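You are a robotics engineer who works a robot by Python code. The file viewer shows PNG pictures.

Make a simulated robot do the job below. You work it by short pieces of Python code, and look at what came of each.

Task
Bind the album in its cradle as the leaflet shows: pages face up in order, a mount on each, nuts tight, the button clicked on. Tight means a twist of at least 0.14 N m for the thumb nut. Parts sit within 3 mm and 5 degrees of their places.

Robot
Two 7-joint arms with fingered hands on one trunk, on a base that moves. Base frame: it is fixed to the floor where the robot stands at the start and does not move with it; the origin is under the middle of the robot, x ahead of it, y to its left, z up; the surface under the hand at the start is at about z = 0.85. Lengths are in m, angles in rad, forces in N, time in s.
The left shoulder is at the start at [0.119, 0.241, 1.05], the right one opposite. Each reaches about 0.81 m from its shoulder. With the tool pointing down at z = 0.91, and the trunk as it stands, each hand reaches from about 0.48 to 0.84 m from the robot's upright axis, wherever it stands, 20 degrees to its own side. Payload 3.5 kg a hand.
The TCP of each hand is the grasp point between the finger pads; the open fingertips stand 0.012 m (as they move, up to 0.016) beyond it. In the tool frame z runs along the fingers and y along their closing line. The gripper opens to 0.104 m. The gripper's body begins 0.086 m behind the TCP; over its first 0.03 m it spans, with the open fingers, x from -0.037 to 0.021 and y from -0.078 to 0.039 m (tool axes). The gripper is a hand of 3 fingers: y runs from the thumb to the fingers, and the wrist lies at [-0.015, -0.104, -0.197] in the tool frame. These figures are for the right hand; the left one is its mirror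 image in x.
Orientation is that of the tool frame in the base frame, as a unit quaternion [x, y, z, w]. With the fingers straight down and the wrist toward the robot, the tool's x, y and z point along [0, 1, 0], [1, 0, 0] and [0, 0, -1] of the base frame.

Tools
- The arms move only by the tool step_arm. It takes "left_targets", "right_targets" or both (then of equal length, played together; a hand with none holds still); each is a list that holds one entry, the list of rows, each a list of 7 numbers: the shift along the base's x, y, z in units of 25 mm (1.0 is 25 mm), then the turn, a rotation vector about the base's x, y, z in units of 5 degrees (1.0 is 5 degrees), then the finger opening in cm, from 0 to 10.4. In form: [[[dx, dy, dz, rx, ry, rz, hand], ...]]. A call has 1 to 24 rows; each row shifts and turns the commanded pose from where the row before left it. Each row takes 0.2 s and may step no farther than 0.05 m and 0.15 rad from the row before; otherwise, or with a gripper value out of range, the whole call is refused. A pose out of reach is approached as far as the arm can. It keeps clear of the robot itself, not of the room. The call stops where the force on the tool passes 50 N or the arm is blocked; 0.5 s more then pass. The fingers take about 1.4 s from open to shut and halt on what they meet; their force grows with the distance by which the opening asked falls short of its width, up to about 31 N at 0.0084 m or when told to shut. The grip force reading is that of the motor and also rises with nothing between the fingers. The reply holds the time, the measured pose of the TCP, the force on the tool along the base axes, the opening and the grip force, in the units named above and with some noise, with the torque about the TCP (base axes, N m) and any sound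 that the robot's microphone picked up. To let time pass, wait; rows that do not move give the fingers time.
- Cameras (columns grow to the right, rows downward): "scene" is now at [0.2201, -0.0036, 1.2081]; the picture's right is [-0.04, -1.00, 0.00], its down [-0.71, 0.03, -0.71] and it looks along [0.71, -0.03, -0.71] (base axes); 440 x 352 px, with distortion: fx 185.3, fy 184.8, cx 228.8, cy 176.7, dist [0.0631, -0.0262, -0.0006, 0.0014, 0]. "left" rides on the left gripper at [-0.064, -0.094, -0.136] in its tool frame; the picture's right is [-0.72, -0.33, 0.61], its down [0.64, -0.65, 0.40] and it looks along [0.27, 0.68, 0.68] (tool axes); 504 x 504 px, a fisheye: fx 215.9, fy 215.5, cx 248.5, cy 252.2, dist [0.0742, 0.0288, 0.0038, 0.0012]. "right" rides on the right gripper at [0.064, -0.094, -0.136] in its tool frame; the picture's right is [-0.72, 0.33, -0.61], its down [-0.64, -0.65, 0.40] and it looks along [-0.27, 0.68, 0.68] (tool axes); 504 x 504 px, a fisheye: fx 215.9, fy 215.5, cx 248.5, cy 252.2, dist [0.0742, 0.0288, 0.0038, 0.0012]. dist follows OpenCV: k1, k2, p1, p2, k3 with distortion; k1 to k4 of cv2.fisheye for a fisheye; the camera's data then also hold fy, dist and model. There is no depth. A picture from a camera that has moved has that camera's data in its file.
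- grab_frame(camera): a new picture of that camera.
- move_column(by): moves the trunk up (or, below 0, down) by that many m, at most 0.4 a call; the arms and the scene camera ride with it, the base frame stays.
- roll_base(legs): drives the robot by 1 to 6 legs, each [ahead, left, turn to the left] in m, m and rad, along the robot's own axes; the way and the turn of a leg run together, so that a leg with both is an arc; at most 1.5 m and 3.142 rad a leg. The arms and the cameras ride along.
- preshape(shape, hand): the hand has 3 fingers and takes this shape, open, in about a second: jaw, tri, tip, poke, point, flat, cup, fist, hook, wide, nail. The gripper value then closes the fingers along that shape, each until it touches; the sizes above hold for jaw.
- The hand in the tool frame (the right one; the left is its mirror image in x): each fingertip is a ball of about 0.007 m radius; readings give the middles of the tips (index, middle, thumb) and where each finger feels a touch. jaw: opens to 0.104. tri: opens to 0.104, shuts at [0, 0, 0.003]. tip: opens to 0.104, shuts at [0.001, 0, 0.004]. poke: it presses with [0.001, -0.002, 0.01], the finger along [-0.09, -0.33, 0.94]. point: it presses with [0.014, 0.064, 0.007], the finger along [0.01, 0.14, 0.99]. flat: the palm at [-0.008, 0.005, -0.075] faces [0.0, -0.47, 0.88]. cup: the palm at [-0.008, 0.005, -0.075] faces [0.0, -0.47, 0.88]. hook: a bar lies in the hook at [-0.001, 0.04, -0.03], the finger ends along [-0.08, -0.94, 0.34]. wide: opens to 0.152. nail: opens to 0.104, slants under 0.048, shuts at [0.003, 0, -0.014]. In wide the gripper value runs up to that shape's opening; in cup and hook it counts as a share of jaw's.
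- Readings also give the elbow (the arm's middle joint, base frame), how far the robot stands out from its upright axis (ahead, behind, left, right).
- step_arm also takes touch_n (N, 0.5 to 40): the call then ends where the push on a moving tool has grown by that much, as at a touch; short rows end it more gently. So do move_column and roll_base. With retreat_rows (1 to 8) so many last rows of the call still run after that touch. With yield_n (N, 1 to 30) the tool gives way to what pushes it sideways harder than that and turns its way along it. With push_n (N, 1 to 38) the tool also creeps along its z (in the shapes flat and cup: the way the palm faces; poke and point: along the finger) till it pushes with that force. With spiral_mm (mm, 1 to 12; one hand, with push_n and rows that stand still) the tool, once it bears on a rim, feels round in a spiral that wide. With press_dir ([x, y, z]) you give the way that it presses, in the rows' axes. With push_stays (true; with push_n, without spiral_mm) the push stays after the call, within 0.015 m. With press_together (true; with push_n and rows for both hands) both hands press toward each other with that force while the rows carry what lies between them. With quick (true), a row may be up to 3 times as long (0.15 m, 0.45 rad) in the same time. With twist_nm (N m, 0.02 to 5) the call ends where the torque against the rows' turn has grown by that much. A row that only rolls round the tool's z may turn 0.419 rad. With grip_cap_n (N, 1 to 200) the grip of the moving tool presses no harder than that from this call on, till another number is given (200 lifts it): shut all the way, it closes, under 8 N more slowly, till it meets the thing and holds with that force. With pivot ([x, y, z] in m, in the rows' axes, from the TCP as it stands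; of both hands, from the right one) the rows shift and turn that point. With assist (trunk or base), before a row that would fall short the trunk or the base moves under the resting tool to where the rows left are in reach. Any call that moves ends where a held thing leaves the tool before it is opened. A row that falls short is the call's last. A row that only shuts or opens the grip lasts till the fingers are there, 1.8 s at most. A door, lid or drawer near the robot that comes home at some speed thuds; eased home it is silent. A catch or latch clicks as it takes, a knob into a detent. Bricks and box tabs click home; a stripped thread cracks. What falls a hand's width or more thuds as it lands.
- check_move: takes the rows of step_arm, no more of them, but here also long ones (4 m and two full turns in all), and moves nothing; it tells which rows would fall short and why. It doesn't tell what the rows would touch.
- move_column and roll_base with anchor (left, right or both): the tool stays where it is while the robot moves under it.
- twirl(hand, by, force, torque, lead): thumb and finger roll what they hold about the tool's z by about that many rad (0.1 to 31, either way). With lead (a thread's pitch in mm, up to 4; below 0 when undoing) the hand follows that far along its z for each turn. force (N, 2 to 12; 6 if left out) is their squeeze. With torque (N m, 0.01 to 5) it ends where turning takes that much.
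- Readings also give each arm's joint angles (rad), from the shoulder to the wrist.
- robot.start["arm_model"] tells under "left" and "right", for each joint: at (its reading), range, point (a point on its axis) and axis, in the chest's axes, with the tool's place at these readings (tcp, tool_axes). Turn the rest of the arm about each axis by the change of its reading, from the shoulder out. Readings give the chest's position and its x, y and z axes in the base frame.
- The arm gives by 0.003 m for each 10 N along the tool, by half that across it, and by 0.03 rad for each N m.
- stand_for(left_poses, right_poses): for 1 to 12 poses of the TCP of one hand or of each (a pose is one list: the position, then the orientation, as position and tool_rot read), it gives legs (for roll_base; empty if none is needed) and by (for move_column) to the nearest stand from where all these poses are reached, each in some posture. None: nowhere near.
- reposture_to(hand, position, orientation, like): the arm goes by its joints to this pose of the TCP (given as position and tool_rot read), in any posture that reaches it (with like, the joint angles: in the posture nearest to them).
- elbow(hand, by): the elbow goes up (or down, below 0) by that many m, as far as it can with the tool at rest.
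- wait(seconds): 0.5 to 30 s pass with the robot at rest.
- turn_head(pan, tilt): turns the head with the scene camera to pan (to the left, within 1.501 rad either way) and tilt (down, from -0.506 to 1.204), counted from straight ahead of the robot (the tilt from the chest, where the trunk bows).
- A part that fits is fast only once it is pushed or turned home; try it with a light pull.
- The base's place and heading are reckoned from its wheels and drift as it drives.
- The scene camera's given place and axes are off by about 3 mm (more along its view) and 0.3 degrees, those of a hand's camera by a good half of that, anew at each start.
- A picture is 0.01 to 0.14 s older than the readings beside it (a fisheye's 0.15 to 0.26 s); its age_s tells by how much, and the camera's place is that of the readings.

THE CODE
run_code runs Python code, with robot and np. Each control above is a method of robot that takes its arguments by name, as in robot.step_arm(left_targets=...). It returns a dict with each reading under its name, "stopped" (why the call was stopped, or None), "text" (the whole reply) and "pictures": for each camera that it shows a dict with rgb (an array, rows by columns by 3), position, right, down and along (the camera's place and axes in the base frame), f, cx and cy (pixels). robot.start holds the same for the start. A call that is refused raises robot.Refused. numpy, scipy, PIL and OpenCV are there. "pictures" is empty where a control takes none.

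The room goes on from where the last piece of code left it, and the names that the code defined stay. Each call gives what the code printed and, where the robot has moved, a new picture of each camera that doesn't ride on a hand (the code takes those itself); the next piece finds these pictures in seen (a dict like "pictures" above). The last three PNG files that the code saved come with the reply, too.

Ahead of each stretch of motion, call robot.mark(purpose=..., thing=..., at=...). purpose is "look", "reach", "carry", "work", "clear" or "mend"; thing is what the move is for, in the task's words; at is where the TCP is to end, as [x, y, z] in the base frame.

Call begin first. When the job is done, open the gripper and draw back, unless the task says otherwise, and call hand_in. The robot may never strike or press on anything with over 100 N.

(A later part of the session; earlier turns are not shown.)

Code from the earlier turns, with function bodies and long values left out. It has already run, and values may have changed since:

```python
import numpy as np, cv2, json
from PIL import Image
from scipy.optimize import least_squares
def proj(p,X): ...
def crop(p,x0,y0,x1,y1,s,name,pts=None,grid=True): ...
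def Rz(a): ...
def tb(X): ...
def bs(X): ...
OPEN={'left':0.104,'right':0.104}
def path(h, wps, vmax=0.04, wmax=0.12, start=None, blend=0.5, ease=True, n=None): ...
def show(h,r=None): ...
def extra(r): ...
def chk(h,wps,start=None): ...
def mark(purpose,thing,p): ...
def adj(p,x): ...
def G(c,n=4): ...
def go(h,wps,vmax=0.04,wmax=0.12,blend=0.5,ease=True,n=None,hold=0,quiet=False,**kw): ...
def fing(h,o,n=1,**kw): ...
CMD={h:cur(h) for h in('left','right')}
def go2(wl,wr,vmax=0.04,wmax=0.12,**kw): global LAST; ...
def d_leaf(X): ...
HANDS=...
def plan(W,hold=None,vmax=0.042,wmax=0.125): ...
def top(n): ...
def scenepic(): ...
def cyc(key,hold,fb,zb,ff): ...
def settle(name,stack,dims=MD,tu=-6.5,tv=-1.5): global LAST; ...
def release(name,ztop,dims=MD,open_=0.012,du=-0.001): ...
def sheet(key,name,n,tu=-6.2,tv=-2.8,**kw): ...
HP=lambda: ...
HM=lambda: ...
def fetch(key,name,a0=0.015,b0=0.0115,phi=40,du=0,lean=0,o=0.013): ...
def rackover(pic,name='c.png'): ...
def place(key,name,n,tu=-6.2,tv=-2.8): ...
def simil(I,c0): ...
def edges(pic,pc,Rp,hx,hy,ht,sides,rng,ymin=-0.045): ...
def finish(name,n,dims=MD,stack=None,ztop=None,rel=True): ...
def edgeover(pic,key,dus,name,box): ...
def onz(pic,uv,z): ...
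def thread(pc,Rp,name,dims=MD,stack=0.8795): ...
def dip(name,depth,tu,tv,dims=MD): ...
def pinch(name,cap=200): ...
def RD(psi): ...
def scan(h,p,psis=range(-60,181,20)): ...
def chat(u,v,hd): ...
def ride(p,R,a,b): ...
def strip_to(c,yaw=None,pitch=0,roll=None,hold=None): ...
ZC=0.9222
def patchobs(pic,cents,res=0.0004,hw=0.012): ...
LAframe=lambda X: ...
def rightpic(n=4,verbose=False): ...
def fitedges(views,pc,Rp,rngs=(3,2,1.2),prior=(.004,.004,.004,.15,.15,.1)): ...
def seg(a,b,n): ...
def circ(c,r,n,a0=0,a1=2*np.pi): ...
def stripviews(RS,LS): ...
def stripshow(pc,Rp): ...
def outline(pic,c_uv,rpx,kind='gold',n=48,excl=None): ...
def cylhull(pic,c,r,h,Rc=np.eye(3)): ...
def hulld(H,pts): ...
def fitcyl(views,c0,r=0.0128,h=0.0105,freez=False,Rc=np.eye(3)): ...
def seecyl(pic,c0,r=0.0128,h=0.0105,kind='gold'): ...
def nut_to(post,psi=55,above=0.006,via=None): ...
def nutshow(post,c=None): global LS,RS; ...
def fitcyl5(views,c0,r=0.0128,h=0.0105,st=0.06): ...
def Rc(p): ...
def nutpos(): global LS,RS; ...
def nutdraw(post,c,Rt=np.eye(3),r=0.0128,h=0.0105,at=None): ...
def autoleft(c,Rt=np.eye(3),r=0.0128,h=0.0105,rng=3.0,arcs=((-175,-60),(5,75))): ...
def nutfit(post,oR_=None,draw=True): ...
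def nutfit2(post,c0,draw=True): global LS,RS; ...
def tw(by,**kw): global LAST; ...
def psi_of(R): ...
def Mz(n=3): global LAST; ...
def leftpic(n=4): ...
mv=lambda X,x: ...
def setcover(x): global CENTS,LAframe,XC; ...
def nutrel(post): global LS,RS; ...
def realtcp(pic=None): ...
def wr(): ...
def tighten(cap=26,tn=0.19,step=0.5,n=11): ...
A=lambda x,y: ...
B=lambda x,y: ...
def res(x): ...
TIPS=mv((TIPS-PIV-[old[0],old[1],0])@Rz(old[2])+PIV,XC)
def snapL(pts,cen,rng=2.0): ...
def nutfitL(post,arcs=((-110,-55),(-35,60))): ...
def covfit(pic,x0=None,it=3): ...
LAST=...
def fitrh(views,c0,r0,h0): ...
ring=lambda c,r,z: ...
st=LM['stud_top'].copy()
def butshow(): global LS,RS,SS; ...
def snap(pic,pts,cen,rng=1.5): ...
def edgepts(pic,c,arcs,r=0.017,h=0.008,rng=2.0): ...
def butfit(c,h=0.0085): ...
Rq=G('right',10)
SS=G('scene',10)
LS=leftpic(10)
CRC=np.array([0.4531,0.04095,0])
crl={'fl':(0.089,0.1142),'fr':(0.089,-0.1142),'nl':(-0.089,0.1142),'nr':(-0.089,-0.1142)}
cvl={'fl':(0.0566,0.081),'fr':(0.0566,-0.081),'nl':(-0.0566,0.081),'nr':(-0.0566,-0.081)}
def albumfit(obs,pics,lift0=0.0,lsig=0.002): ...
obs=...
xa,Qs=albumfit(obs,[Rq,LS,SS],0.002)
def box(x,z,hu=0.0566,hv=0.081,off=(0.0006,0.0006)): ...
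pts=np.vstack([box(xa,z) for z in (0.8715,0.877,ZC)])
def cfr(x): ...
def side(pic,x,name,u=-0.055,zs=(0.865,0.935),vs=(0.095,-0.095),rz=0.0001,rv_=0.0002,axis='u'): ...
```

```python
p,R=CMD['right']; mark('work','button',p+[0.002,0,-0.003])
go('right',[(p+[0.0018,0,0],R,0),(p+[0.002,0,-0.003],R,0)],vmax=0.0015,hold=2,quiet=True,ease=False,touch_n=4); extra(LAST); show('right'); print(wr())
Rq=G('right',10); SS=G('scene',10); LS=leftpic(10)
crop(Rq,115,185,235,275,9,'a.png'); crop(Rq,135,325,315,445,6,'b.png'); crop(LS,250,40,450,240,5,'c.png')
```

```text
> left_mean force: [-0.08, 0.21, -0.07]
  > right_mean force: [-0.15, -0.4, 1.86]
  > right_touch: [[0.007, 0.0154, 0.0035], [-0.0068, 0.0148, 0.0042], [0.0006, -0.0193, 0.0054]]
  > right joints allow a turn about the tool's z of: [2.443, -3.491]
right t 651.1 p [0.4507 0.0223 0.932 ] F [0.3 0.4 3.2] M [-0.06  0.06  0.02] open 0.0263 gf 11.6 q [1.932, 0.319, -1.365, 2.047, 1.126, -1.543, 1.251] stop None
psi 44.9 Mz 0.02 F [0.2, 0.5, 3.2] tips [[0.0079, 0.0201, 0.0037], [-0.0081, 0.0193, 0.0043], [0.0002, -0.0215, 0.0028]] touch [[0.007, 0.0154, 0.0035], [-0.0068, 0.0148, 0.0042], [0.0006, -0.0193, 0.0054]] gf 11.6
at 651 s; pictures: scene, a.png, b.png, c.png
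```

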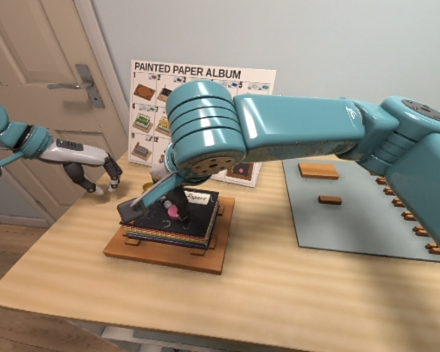

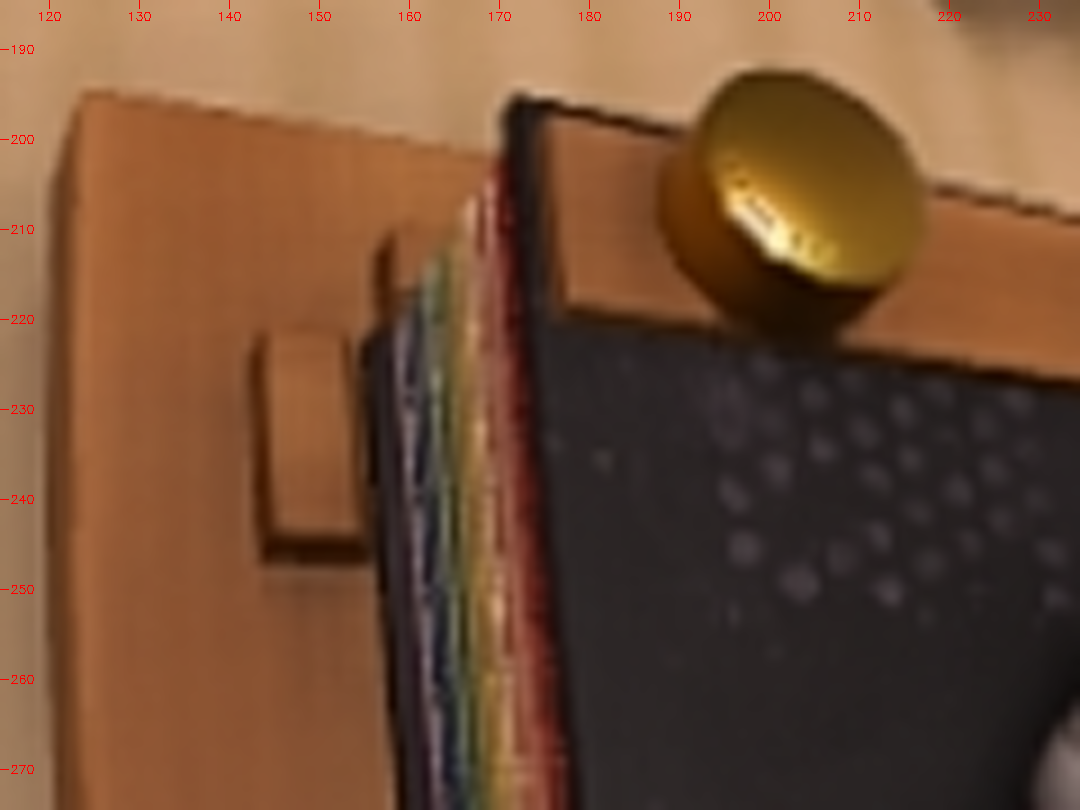

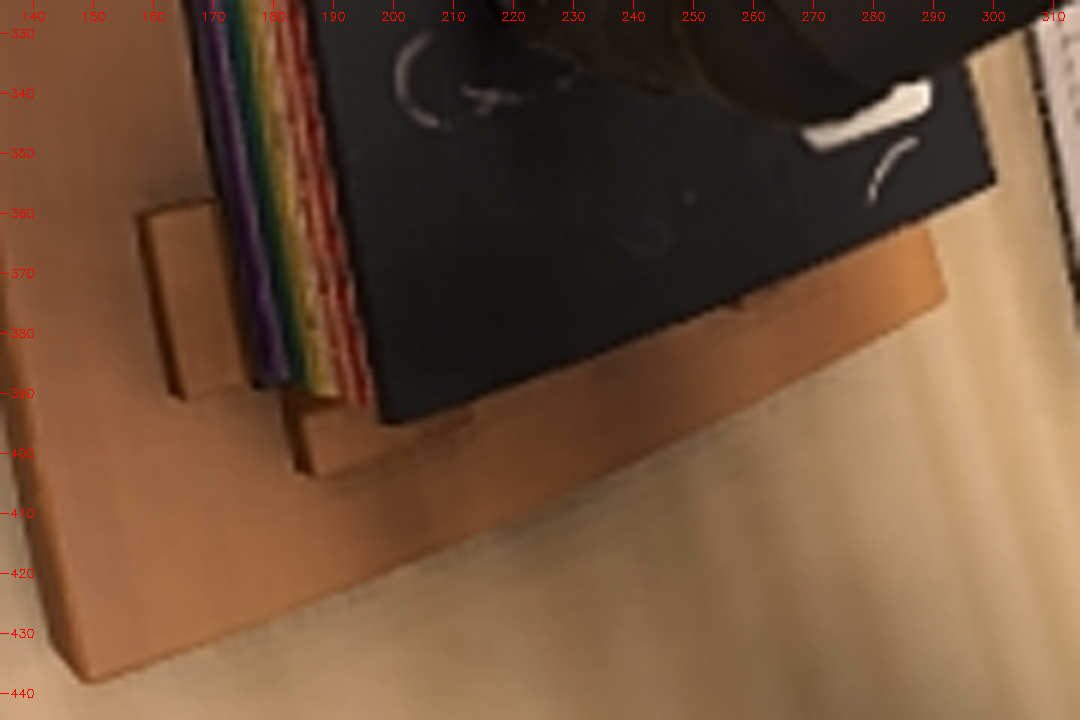

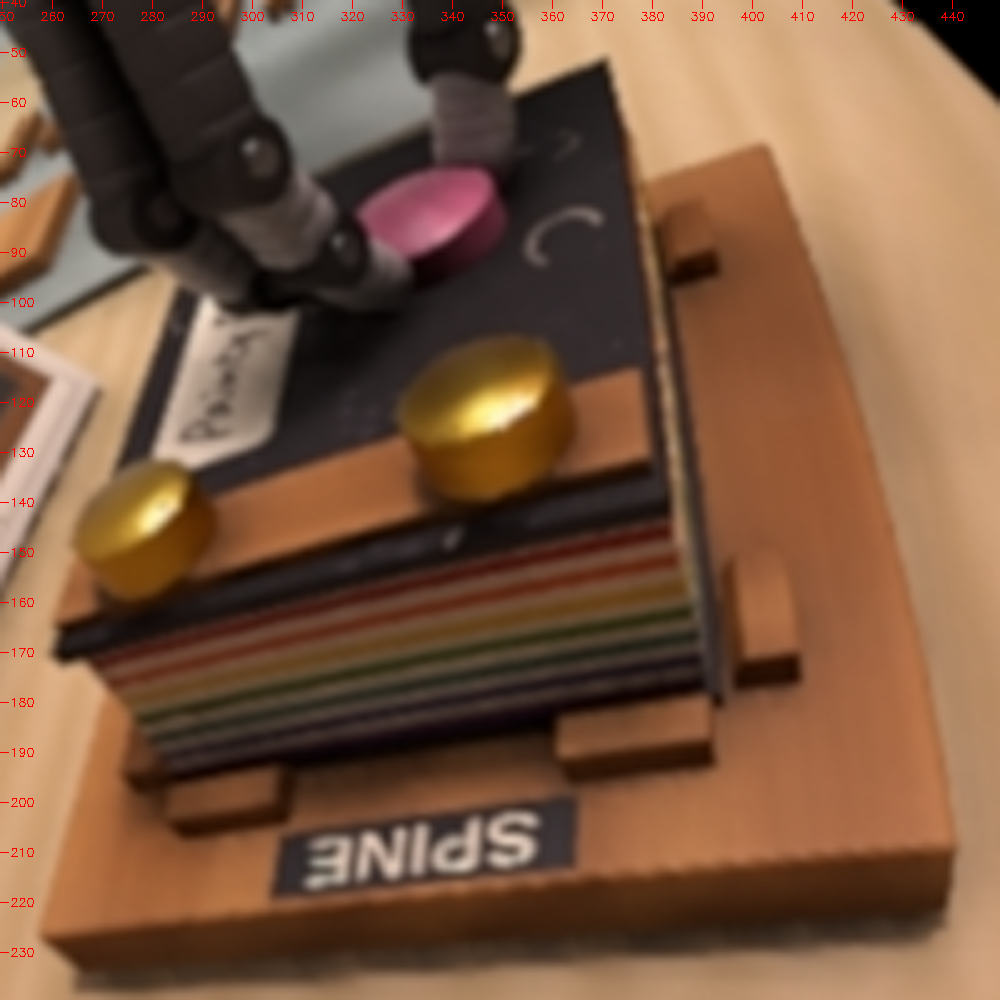

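```python
obs=[{'cr_nl':(123.7,194.4),'cr_nr':(149.4,438.5),'cr_fr':(292.5,374.2),'cv_nl':(172.0,194.8),'cv_nr':(199.5,395.3),'cv_fr':(300.8,355.0)},
     {'cr_fl':(257.7,226.8),'cr_nl':(441,208.5),'cr_nr':(403,68),'cv_nr':(371.0,51.3)},
     {'cr_nl':(102.3,251.7),'cr_nr':(221,270.5),'cr_fr':(234,198)}]
xb,Qs=albumfit(obs,[Rq,LS,SS],0.0,0.0003)
side(Qs[0],xb,'a.png',u=-0.054)
c=np.r_[st[:2]+[0.002,0],ZC]
for k in range(3):
    V=[(Qs[0],edgepts(Qs[0],c,((-180,-100),(135,180),(-10,20)),h=0.0085,rng=3-k*0.7)),(Qs[1],edgepts(Qs[1],c,((-160,80),),h=0.0085,rng=3-k*0.7))]; c,md,n=fitcyl(V,c,r=0.017,h=0.0085,freez=True)
print('button',c,md)
```

```text
cradle moved mm [10.  -5.7] deg -3.0 | cover on cradle mm [-0.3  -0.03] +- [0.48 0.51] deg -1.35 lift -0.2
[-0.2  0.1 -0.3  0.1 -0.  -0.  -0.   0.1  0.2 -0.2  0.3 -0.  -0.  -0.1 -0.1  0.1  0.1  0.4  0.2  0.  -0.2  0.1 -0.6  0.3  0.5 -1.1  0.   0.   0.2
 -0.2  0.1 -0.   0.   0.2 -0.3 -0.1  0.3 -0.1 -0.  -0.  -0.  -0.  -0.1  0.  -0.4]
button [0.4475 0.0215 0.9224] 0.35
at 651 s; pictures: a.png
```

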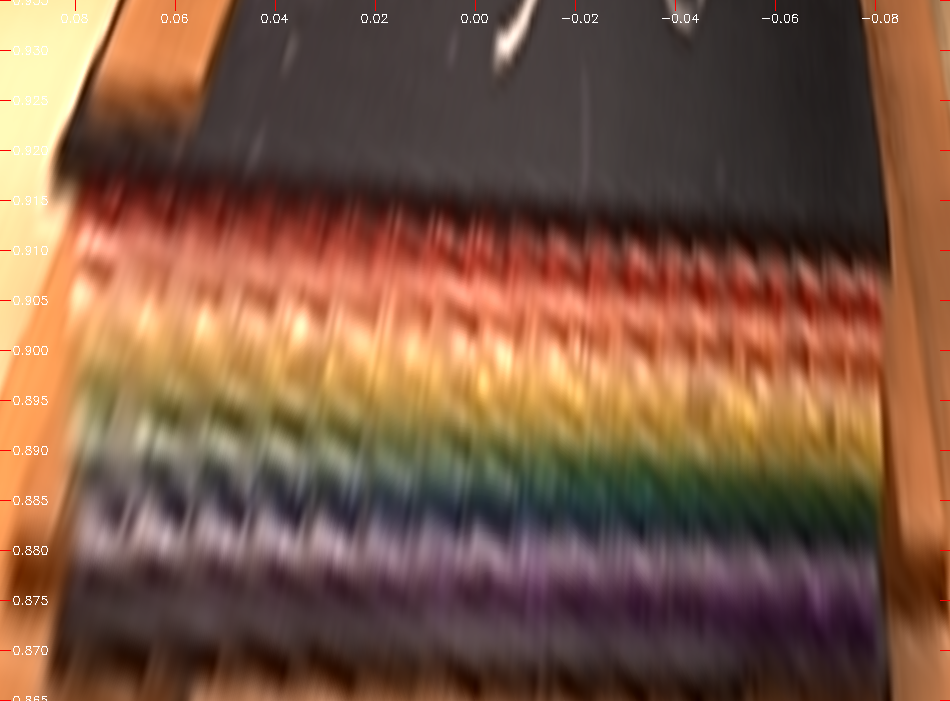

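```python
p,R=CMD['right']; pl,Rl=CMD['left']; print(pl,psi_of(Rl),OPEN)
WR=[(p+[0,0,0.035],R,0.052),([0.43,-0.10,1.0],RD(32),0.07),([0.42,-0.24,1.01],RD(15),0.08)]
WL=[(pl+[-0.02,0.01,0.04],Rl,0.02),([0.45,0.27,0.985],RD(-25),0.06),([0.40,0.29,1.01],RD(-5),0.08)]
print(chk('right',WR)['text']); print(chk('left',WL)['text'])
Pl=path('left',WL,0.035,0.1,start=(*CMD['left'],OPEN['left']))
for pp,RR,o in Pl:
    H=HANDS.copy(); H[:,0]*=-1; X=pp+H[:,:3]@RR.T; print(np.round(pp,3),round(float((d_leaf(X)-H[:,3]).min()),3),end=' | ')
```

```text
[0.52  0.228 0.895] -49.99999999999999 {'left': 0.010000000000000002, 'right': 0.0}
right hand would fall short: row 3 (row 3: joint 4 at its end (1 is at the shoulder); short by 0.056 m and 0.122 rad; the last pose is in reach with the trunk moved by -0.05 m; with assist the robot looks for a place from which the rows are in reach)
right fingertips at the last pose, as now bent (base frame): [[0.47, -0.119, 1.005], [0.477, -0.134, 1.005], [0.438, -0.147, 1.007]]
right hand would fall short: row 3 (row 3: joint 4 at its end (1 is at the shoulder); short by 0.056 m and 0.122 rad; the last pose is in reach with the trunk moved by -0.05 m; with assist the robot looks for a place from which the rows are in reach)
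right fingertips at the last pose, as now bent (base frame): [[0.47, -0.119, 1.005], [0.477, -0.134, 1.005], [0.438, -0.147, 1.007]]
every row is in reach
left fingertips at the last pose, as now bent (base frame): [[0.327, 0.371, 1.006], [0.324, 0.388, 1.006], [0.301, 0.373, 1.007]]
every row is in reach
left fingertips at the last pose, as now bent (base frame): [[0.327, 0.371, 1.006], [0.324, 0.388, 1.006], [0.301, 0.373, 1.007]]
[0.52  0.228 0.895] 0.131 | [0.513 0.232 0.91 ] 0.145 | [0.499 0.239 0.934] 0.169 | [0.488 0.246 0.947] 0.185 | [0.477 0.253 0.958] 0.2 | [0.466 0.26  0.969] 0.216 | [0.454 0.266 0.979] 0.232 | [0.442 0.273 0.988] 0.248 | [0.429 0.278 0.996] 0.265 | [0.415 0.284 1.002] 0.281 | [0.405 0.288 1.008] 0.293 | [0.4  0.29 1.01] 0.298 |
at 651 s; pictures: scene
```

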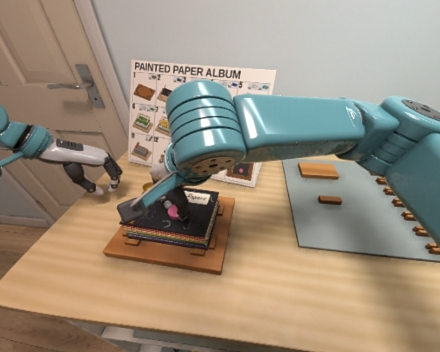

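```python
WR=[(p+[0,0,0.035],R,0.052),([0.47,-0.10,1.0],RD(35),0.07),([0.52,-0.25,1.02],RD(20),0.08)]
if chk('right',WR)['text'].startswith('every') and plan(WR,None,0.035,0.1):
    mark('clear','button',np.array([0.52,-0.25,1.02]))
    fing('right',0.046,1,quiet=True); print(wr())
    go2(WL,WR,vmax=0.035,wmax=0.1)
S=G('scene',10); Lq=G('left',6); Rq=G('right',6)
crop(S,90,165,250,285,7,'a.png'); crop(Lq,0,0,504,504,2,'b.png'); crop(Rq,0,0,504,504,2,'c.png')
```

```text
every row is in reach
right fingertips at the last pose, as now bent (base frame): [[0.568, -0.104, 1.015], [0.577, -0.119, 1.015], [0.538, -0.135, 1.017]]
11 rows {'hand-leaf': (0.144, 8), 'hand-rack': (0.945, 1), 'hand-table': (0.052, 1)} 
 arm {'leaf': (0.259, 0), 'rack': (1.0, 0), 'table': (0.206, 0)}
every row is in reach
right fingertips at the last pose, as now bent (base frame): [[0.568, -0.104, 1.015], [0.577, -0.119, 1.015], [0.538, -0.135, 1.017]]
psi 44.9 Mz 0.04 F [-0.4, -0.7, 2.2] tips [[0.0081, 0.03, 0.004], [-0.0078, 0.0338, 0.0041], [-0.0002, -0.0339, 0.0029]] touch [[0.0128, 0.0311, 0.0128], [-0.0126, 0.0333, 0.0115], [0.004, -0.0382, 0.0121]] gf 8.8
  > left joints allow a turn about the tool's z of: [2.269, -2.967]
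  > right joints allow a turn about the tool's z of: [2.269, -3.665]
left t 655.3 p [0.4007 0.2912 1.0109] F [0.3 0.4 0.5] M [-0.01  0.01  0.  ] open 0.0784 gf 0.1 q [2.149, 1.248, -1.377, 1.988, 1.627, -1.349, 0.37] stop None
right t 655.3 p [ 0.5213 -0.2504  1.0167] F [ 0.2  0.1 -0.4] M [ 0.01 -0.02  0.03] open 0.0788 gf 0.1 q [2.002, 1.141, -1.054, 2.302, 1.475, -1.74, 1.084] stop None
at 655 s; pictures: scene, a.png, b.png, c.png
```

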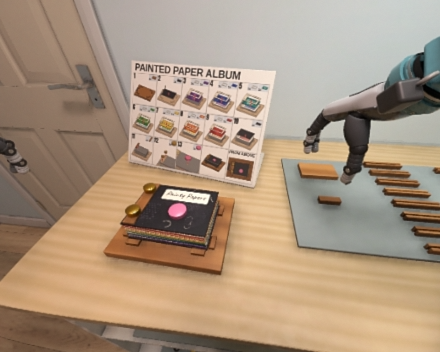

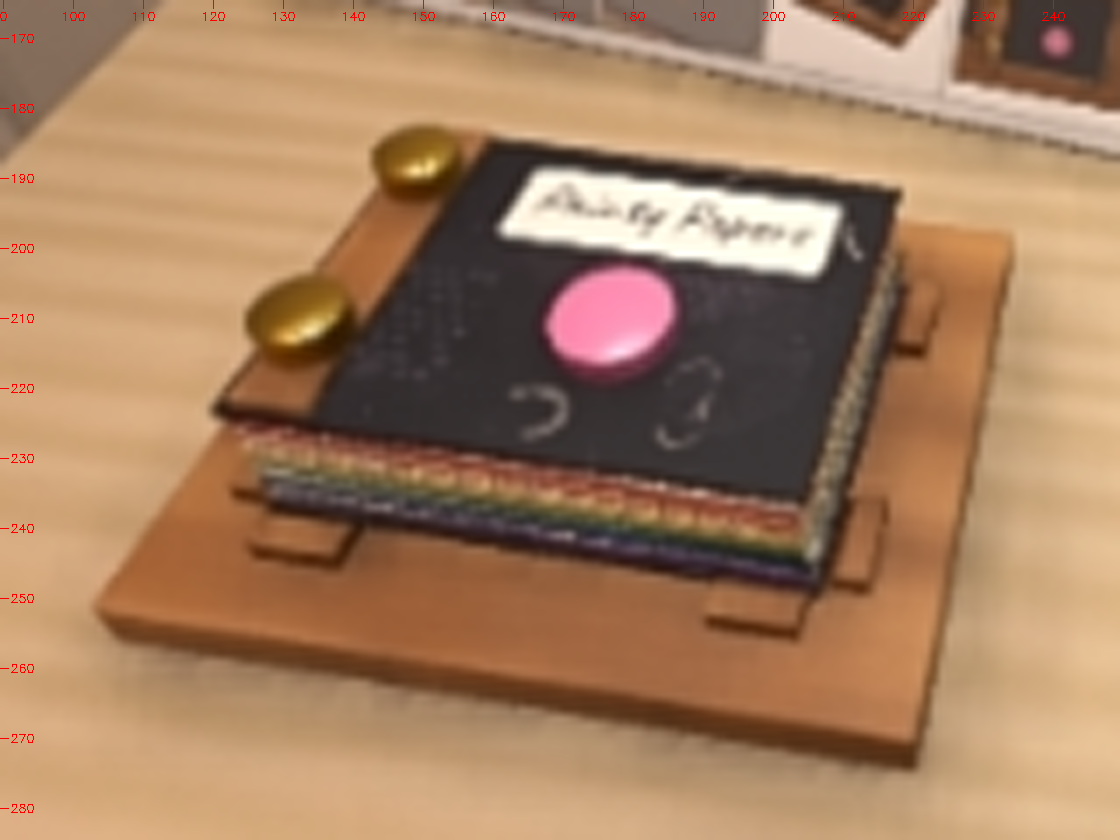

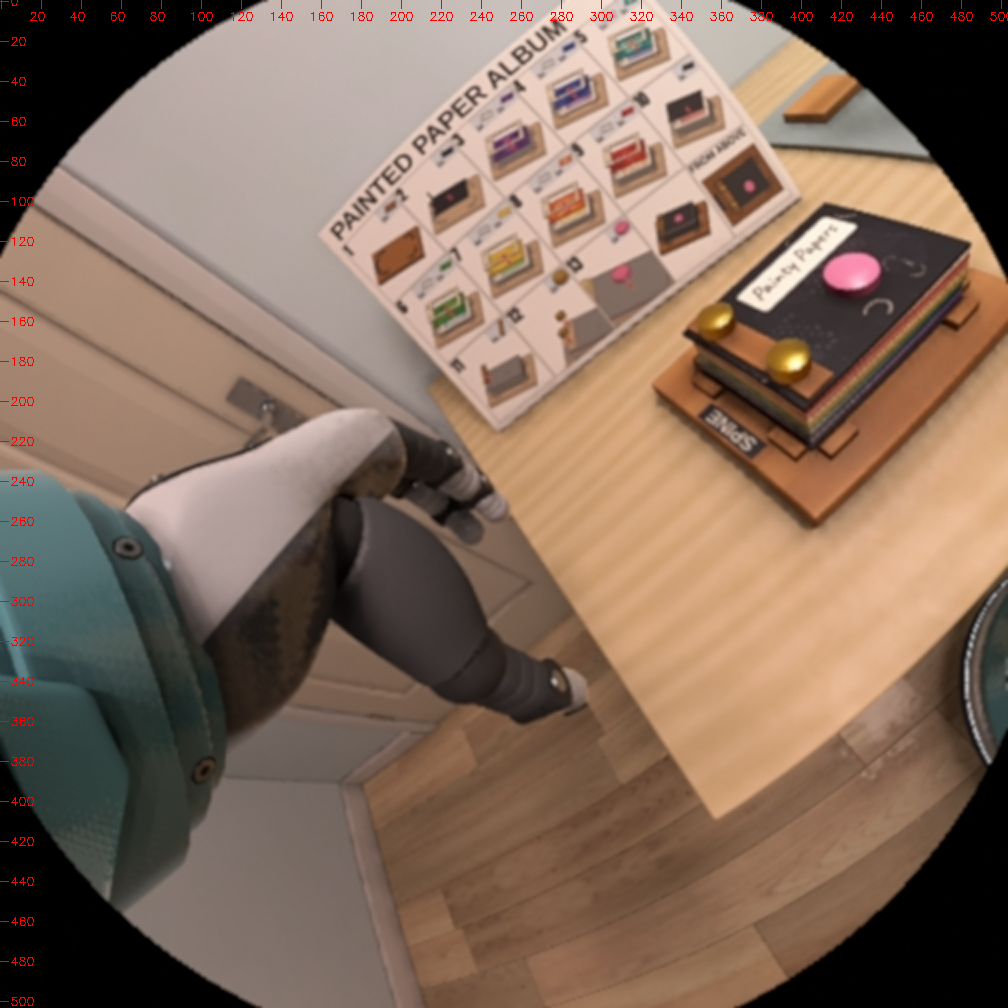

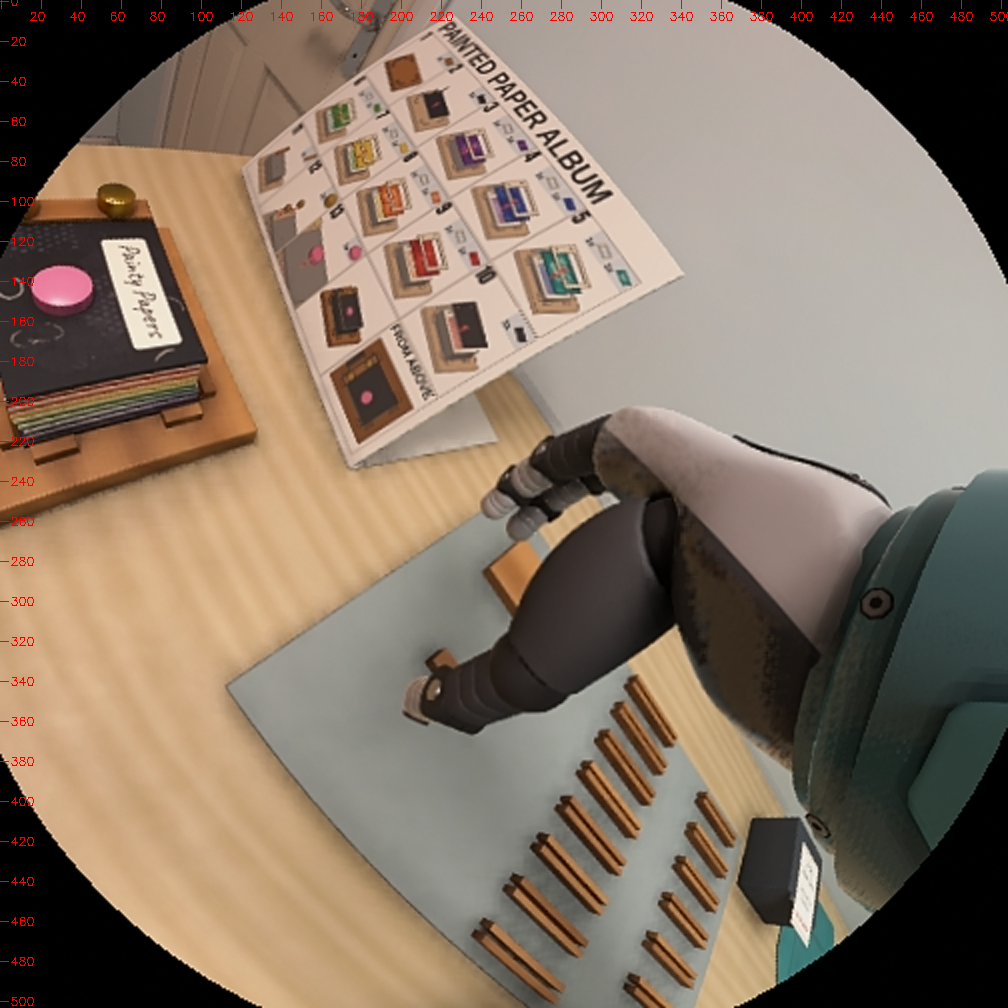

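```python
Rq=G('right',12); Lq=G('left',12)
crop(Rq,0,85,140,245,7,'a.png'); crop(Lq,320,90,500,270,6,'b.png')
obs=[{'cr_nl':(103,251.3),'cr_nr':(220.7,270.5),'cr_fr':(234.3,198),'cv_fr':(218.3,191.5),'cv_nl':(119.5,222.8)},
     {'cr_fl':(326,192.3),'cr_nl':(407,259),'cv_fr':(413,101.3),'cv_nr':(485.8,122),'cv_fl':(341.3,164)}]
xc,Qs=albumfit(obs,[S,Lq],0.0,0.0003)
```

```text
cradle moved mm [10.7 -5.6] deg -3.22 | cover on cradle mm [0.42 0.75] +- [0.79 0.73] deg -1.32 lift -0.0
[-0.   0.3 -0.2 -0.1  0.1  0.1 -0.1  0.1  0.2 -0.3 -0.  -0.   0.2  0.  -0.1 -0.1 -0.2 -0.2  0.1 -0.   0.2 -0.2 -0.1 -0.1  0.   1.3  0.   0.  -0.2
 -0.1 -0.2  0.1 -0.1]
at 655 s; pictures: a.png, b.png
```

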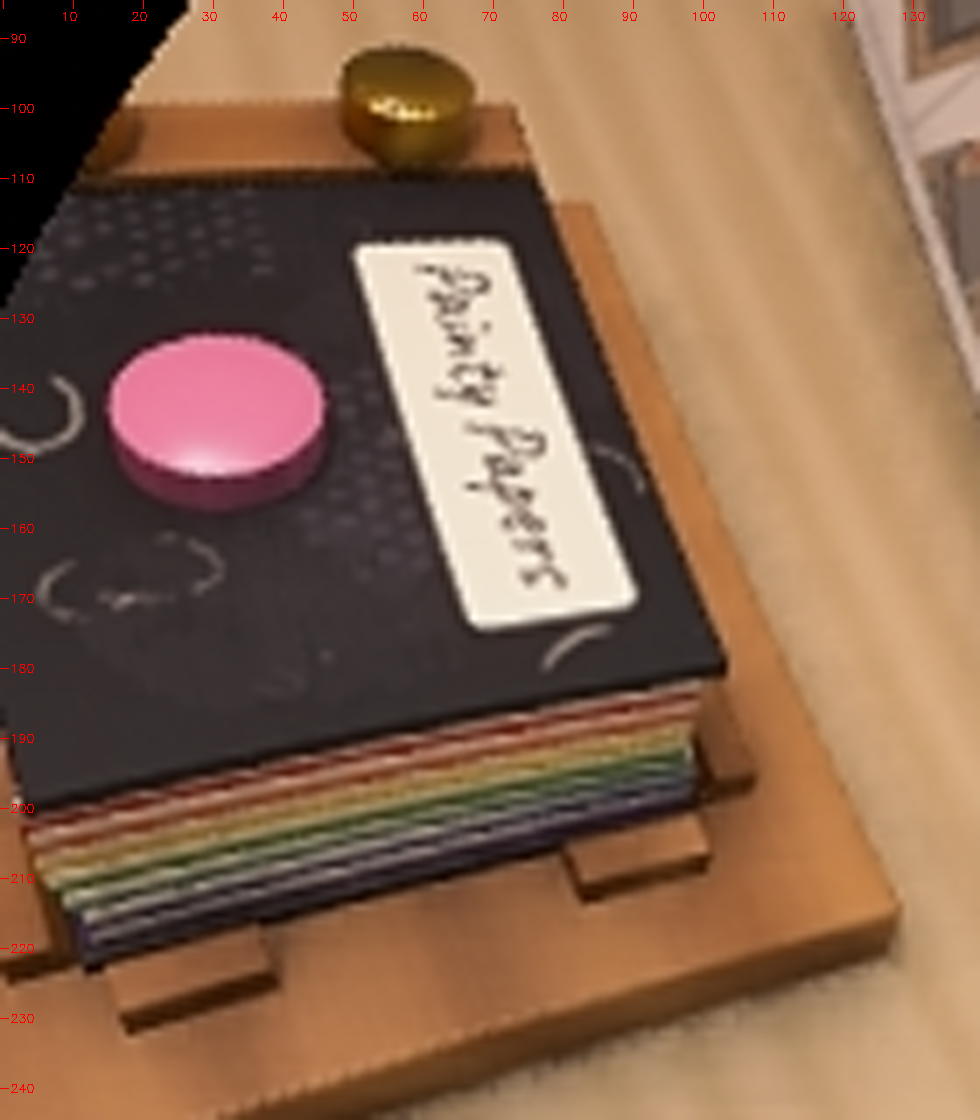

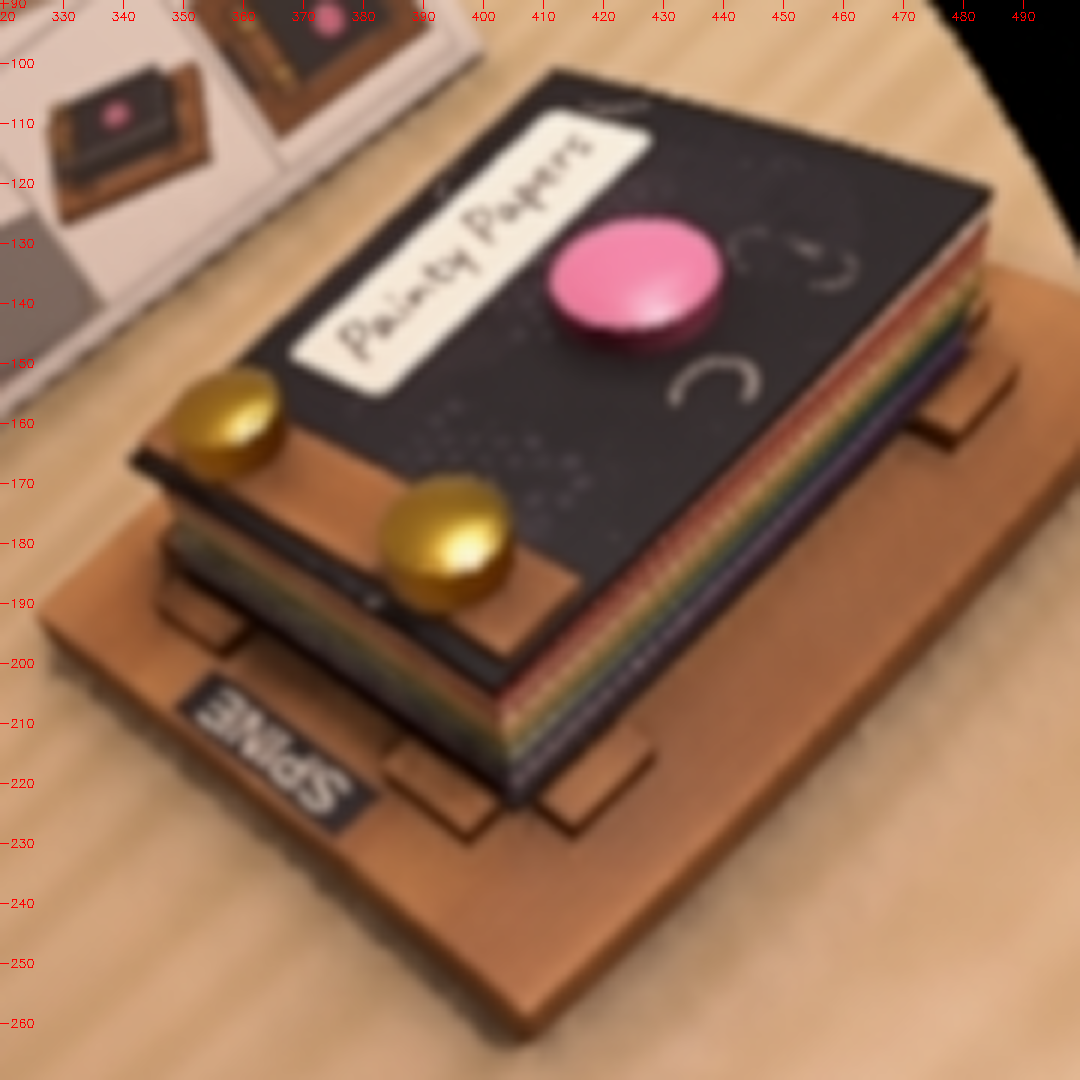

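Request:
hand_in()

```text
Handed in.
```

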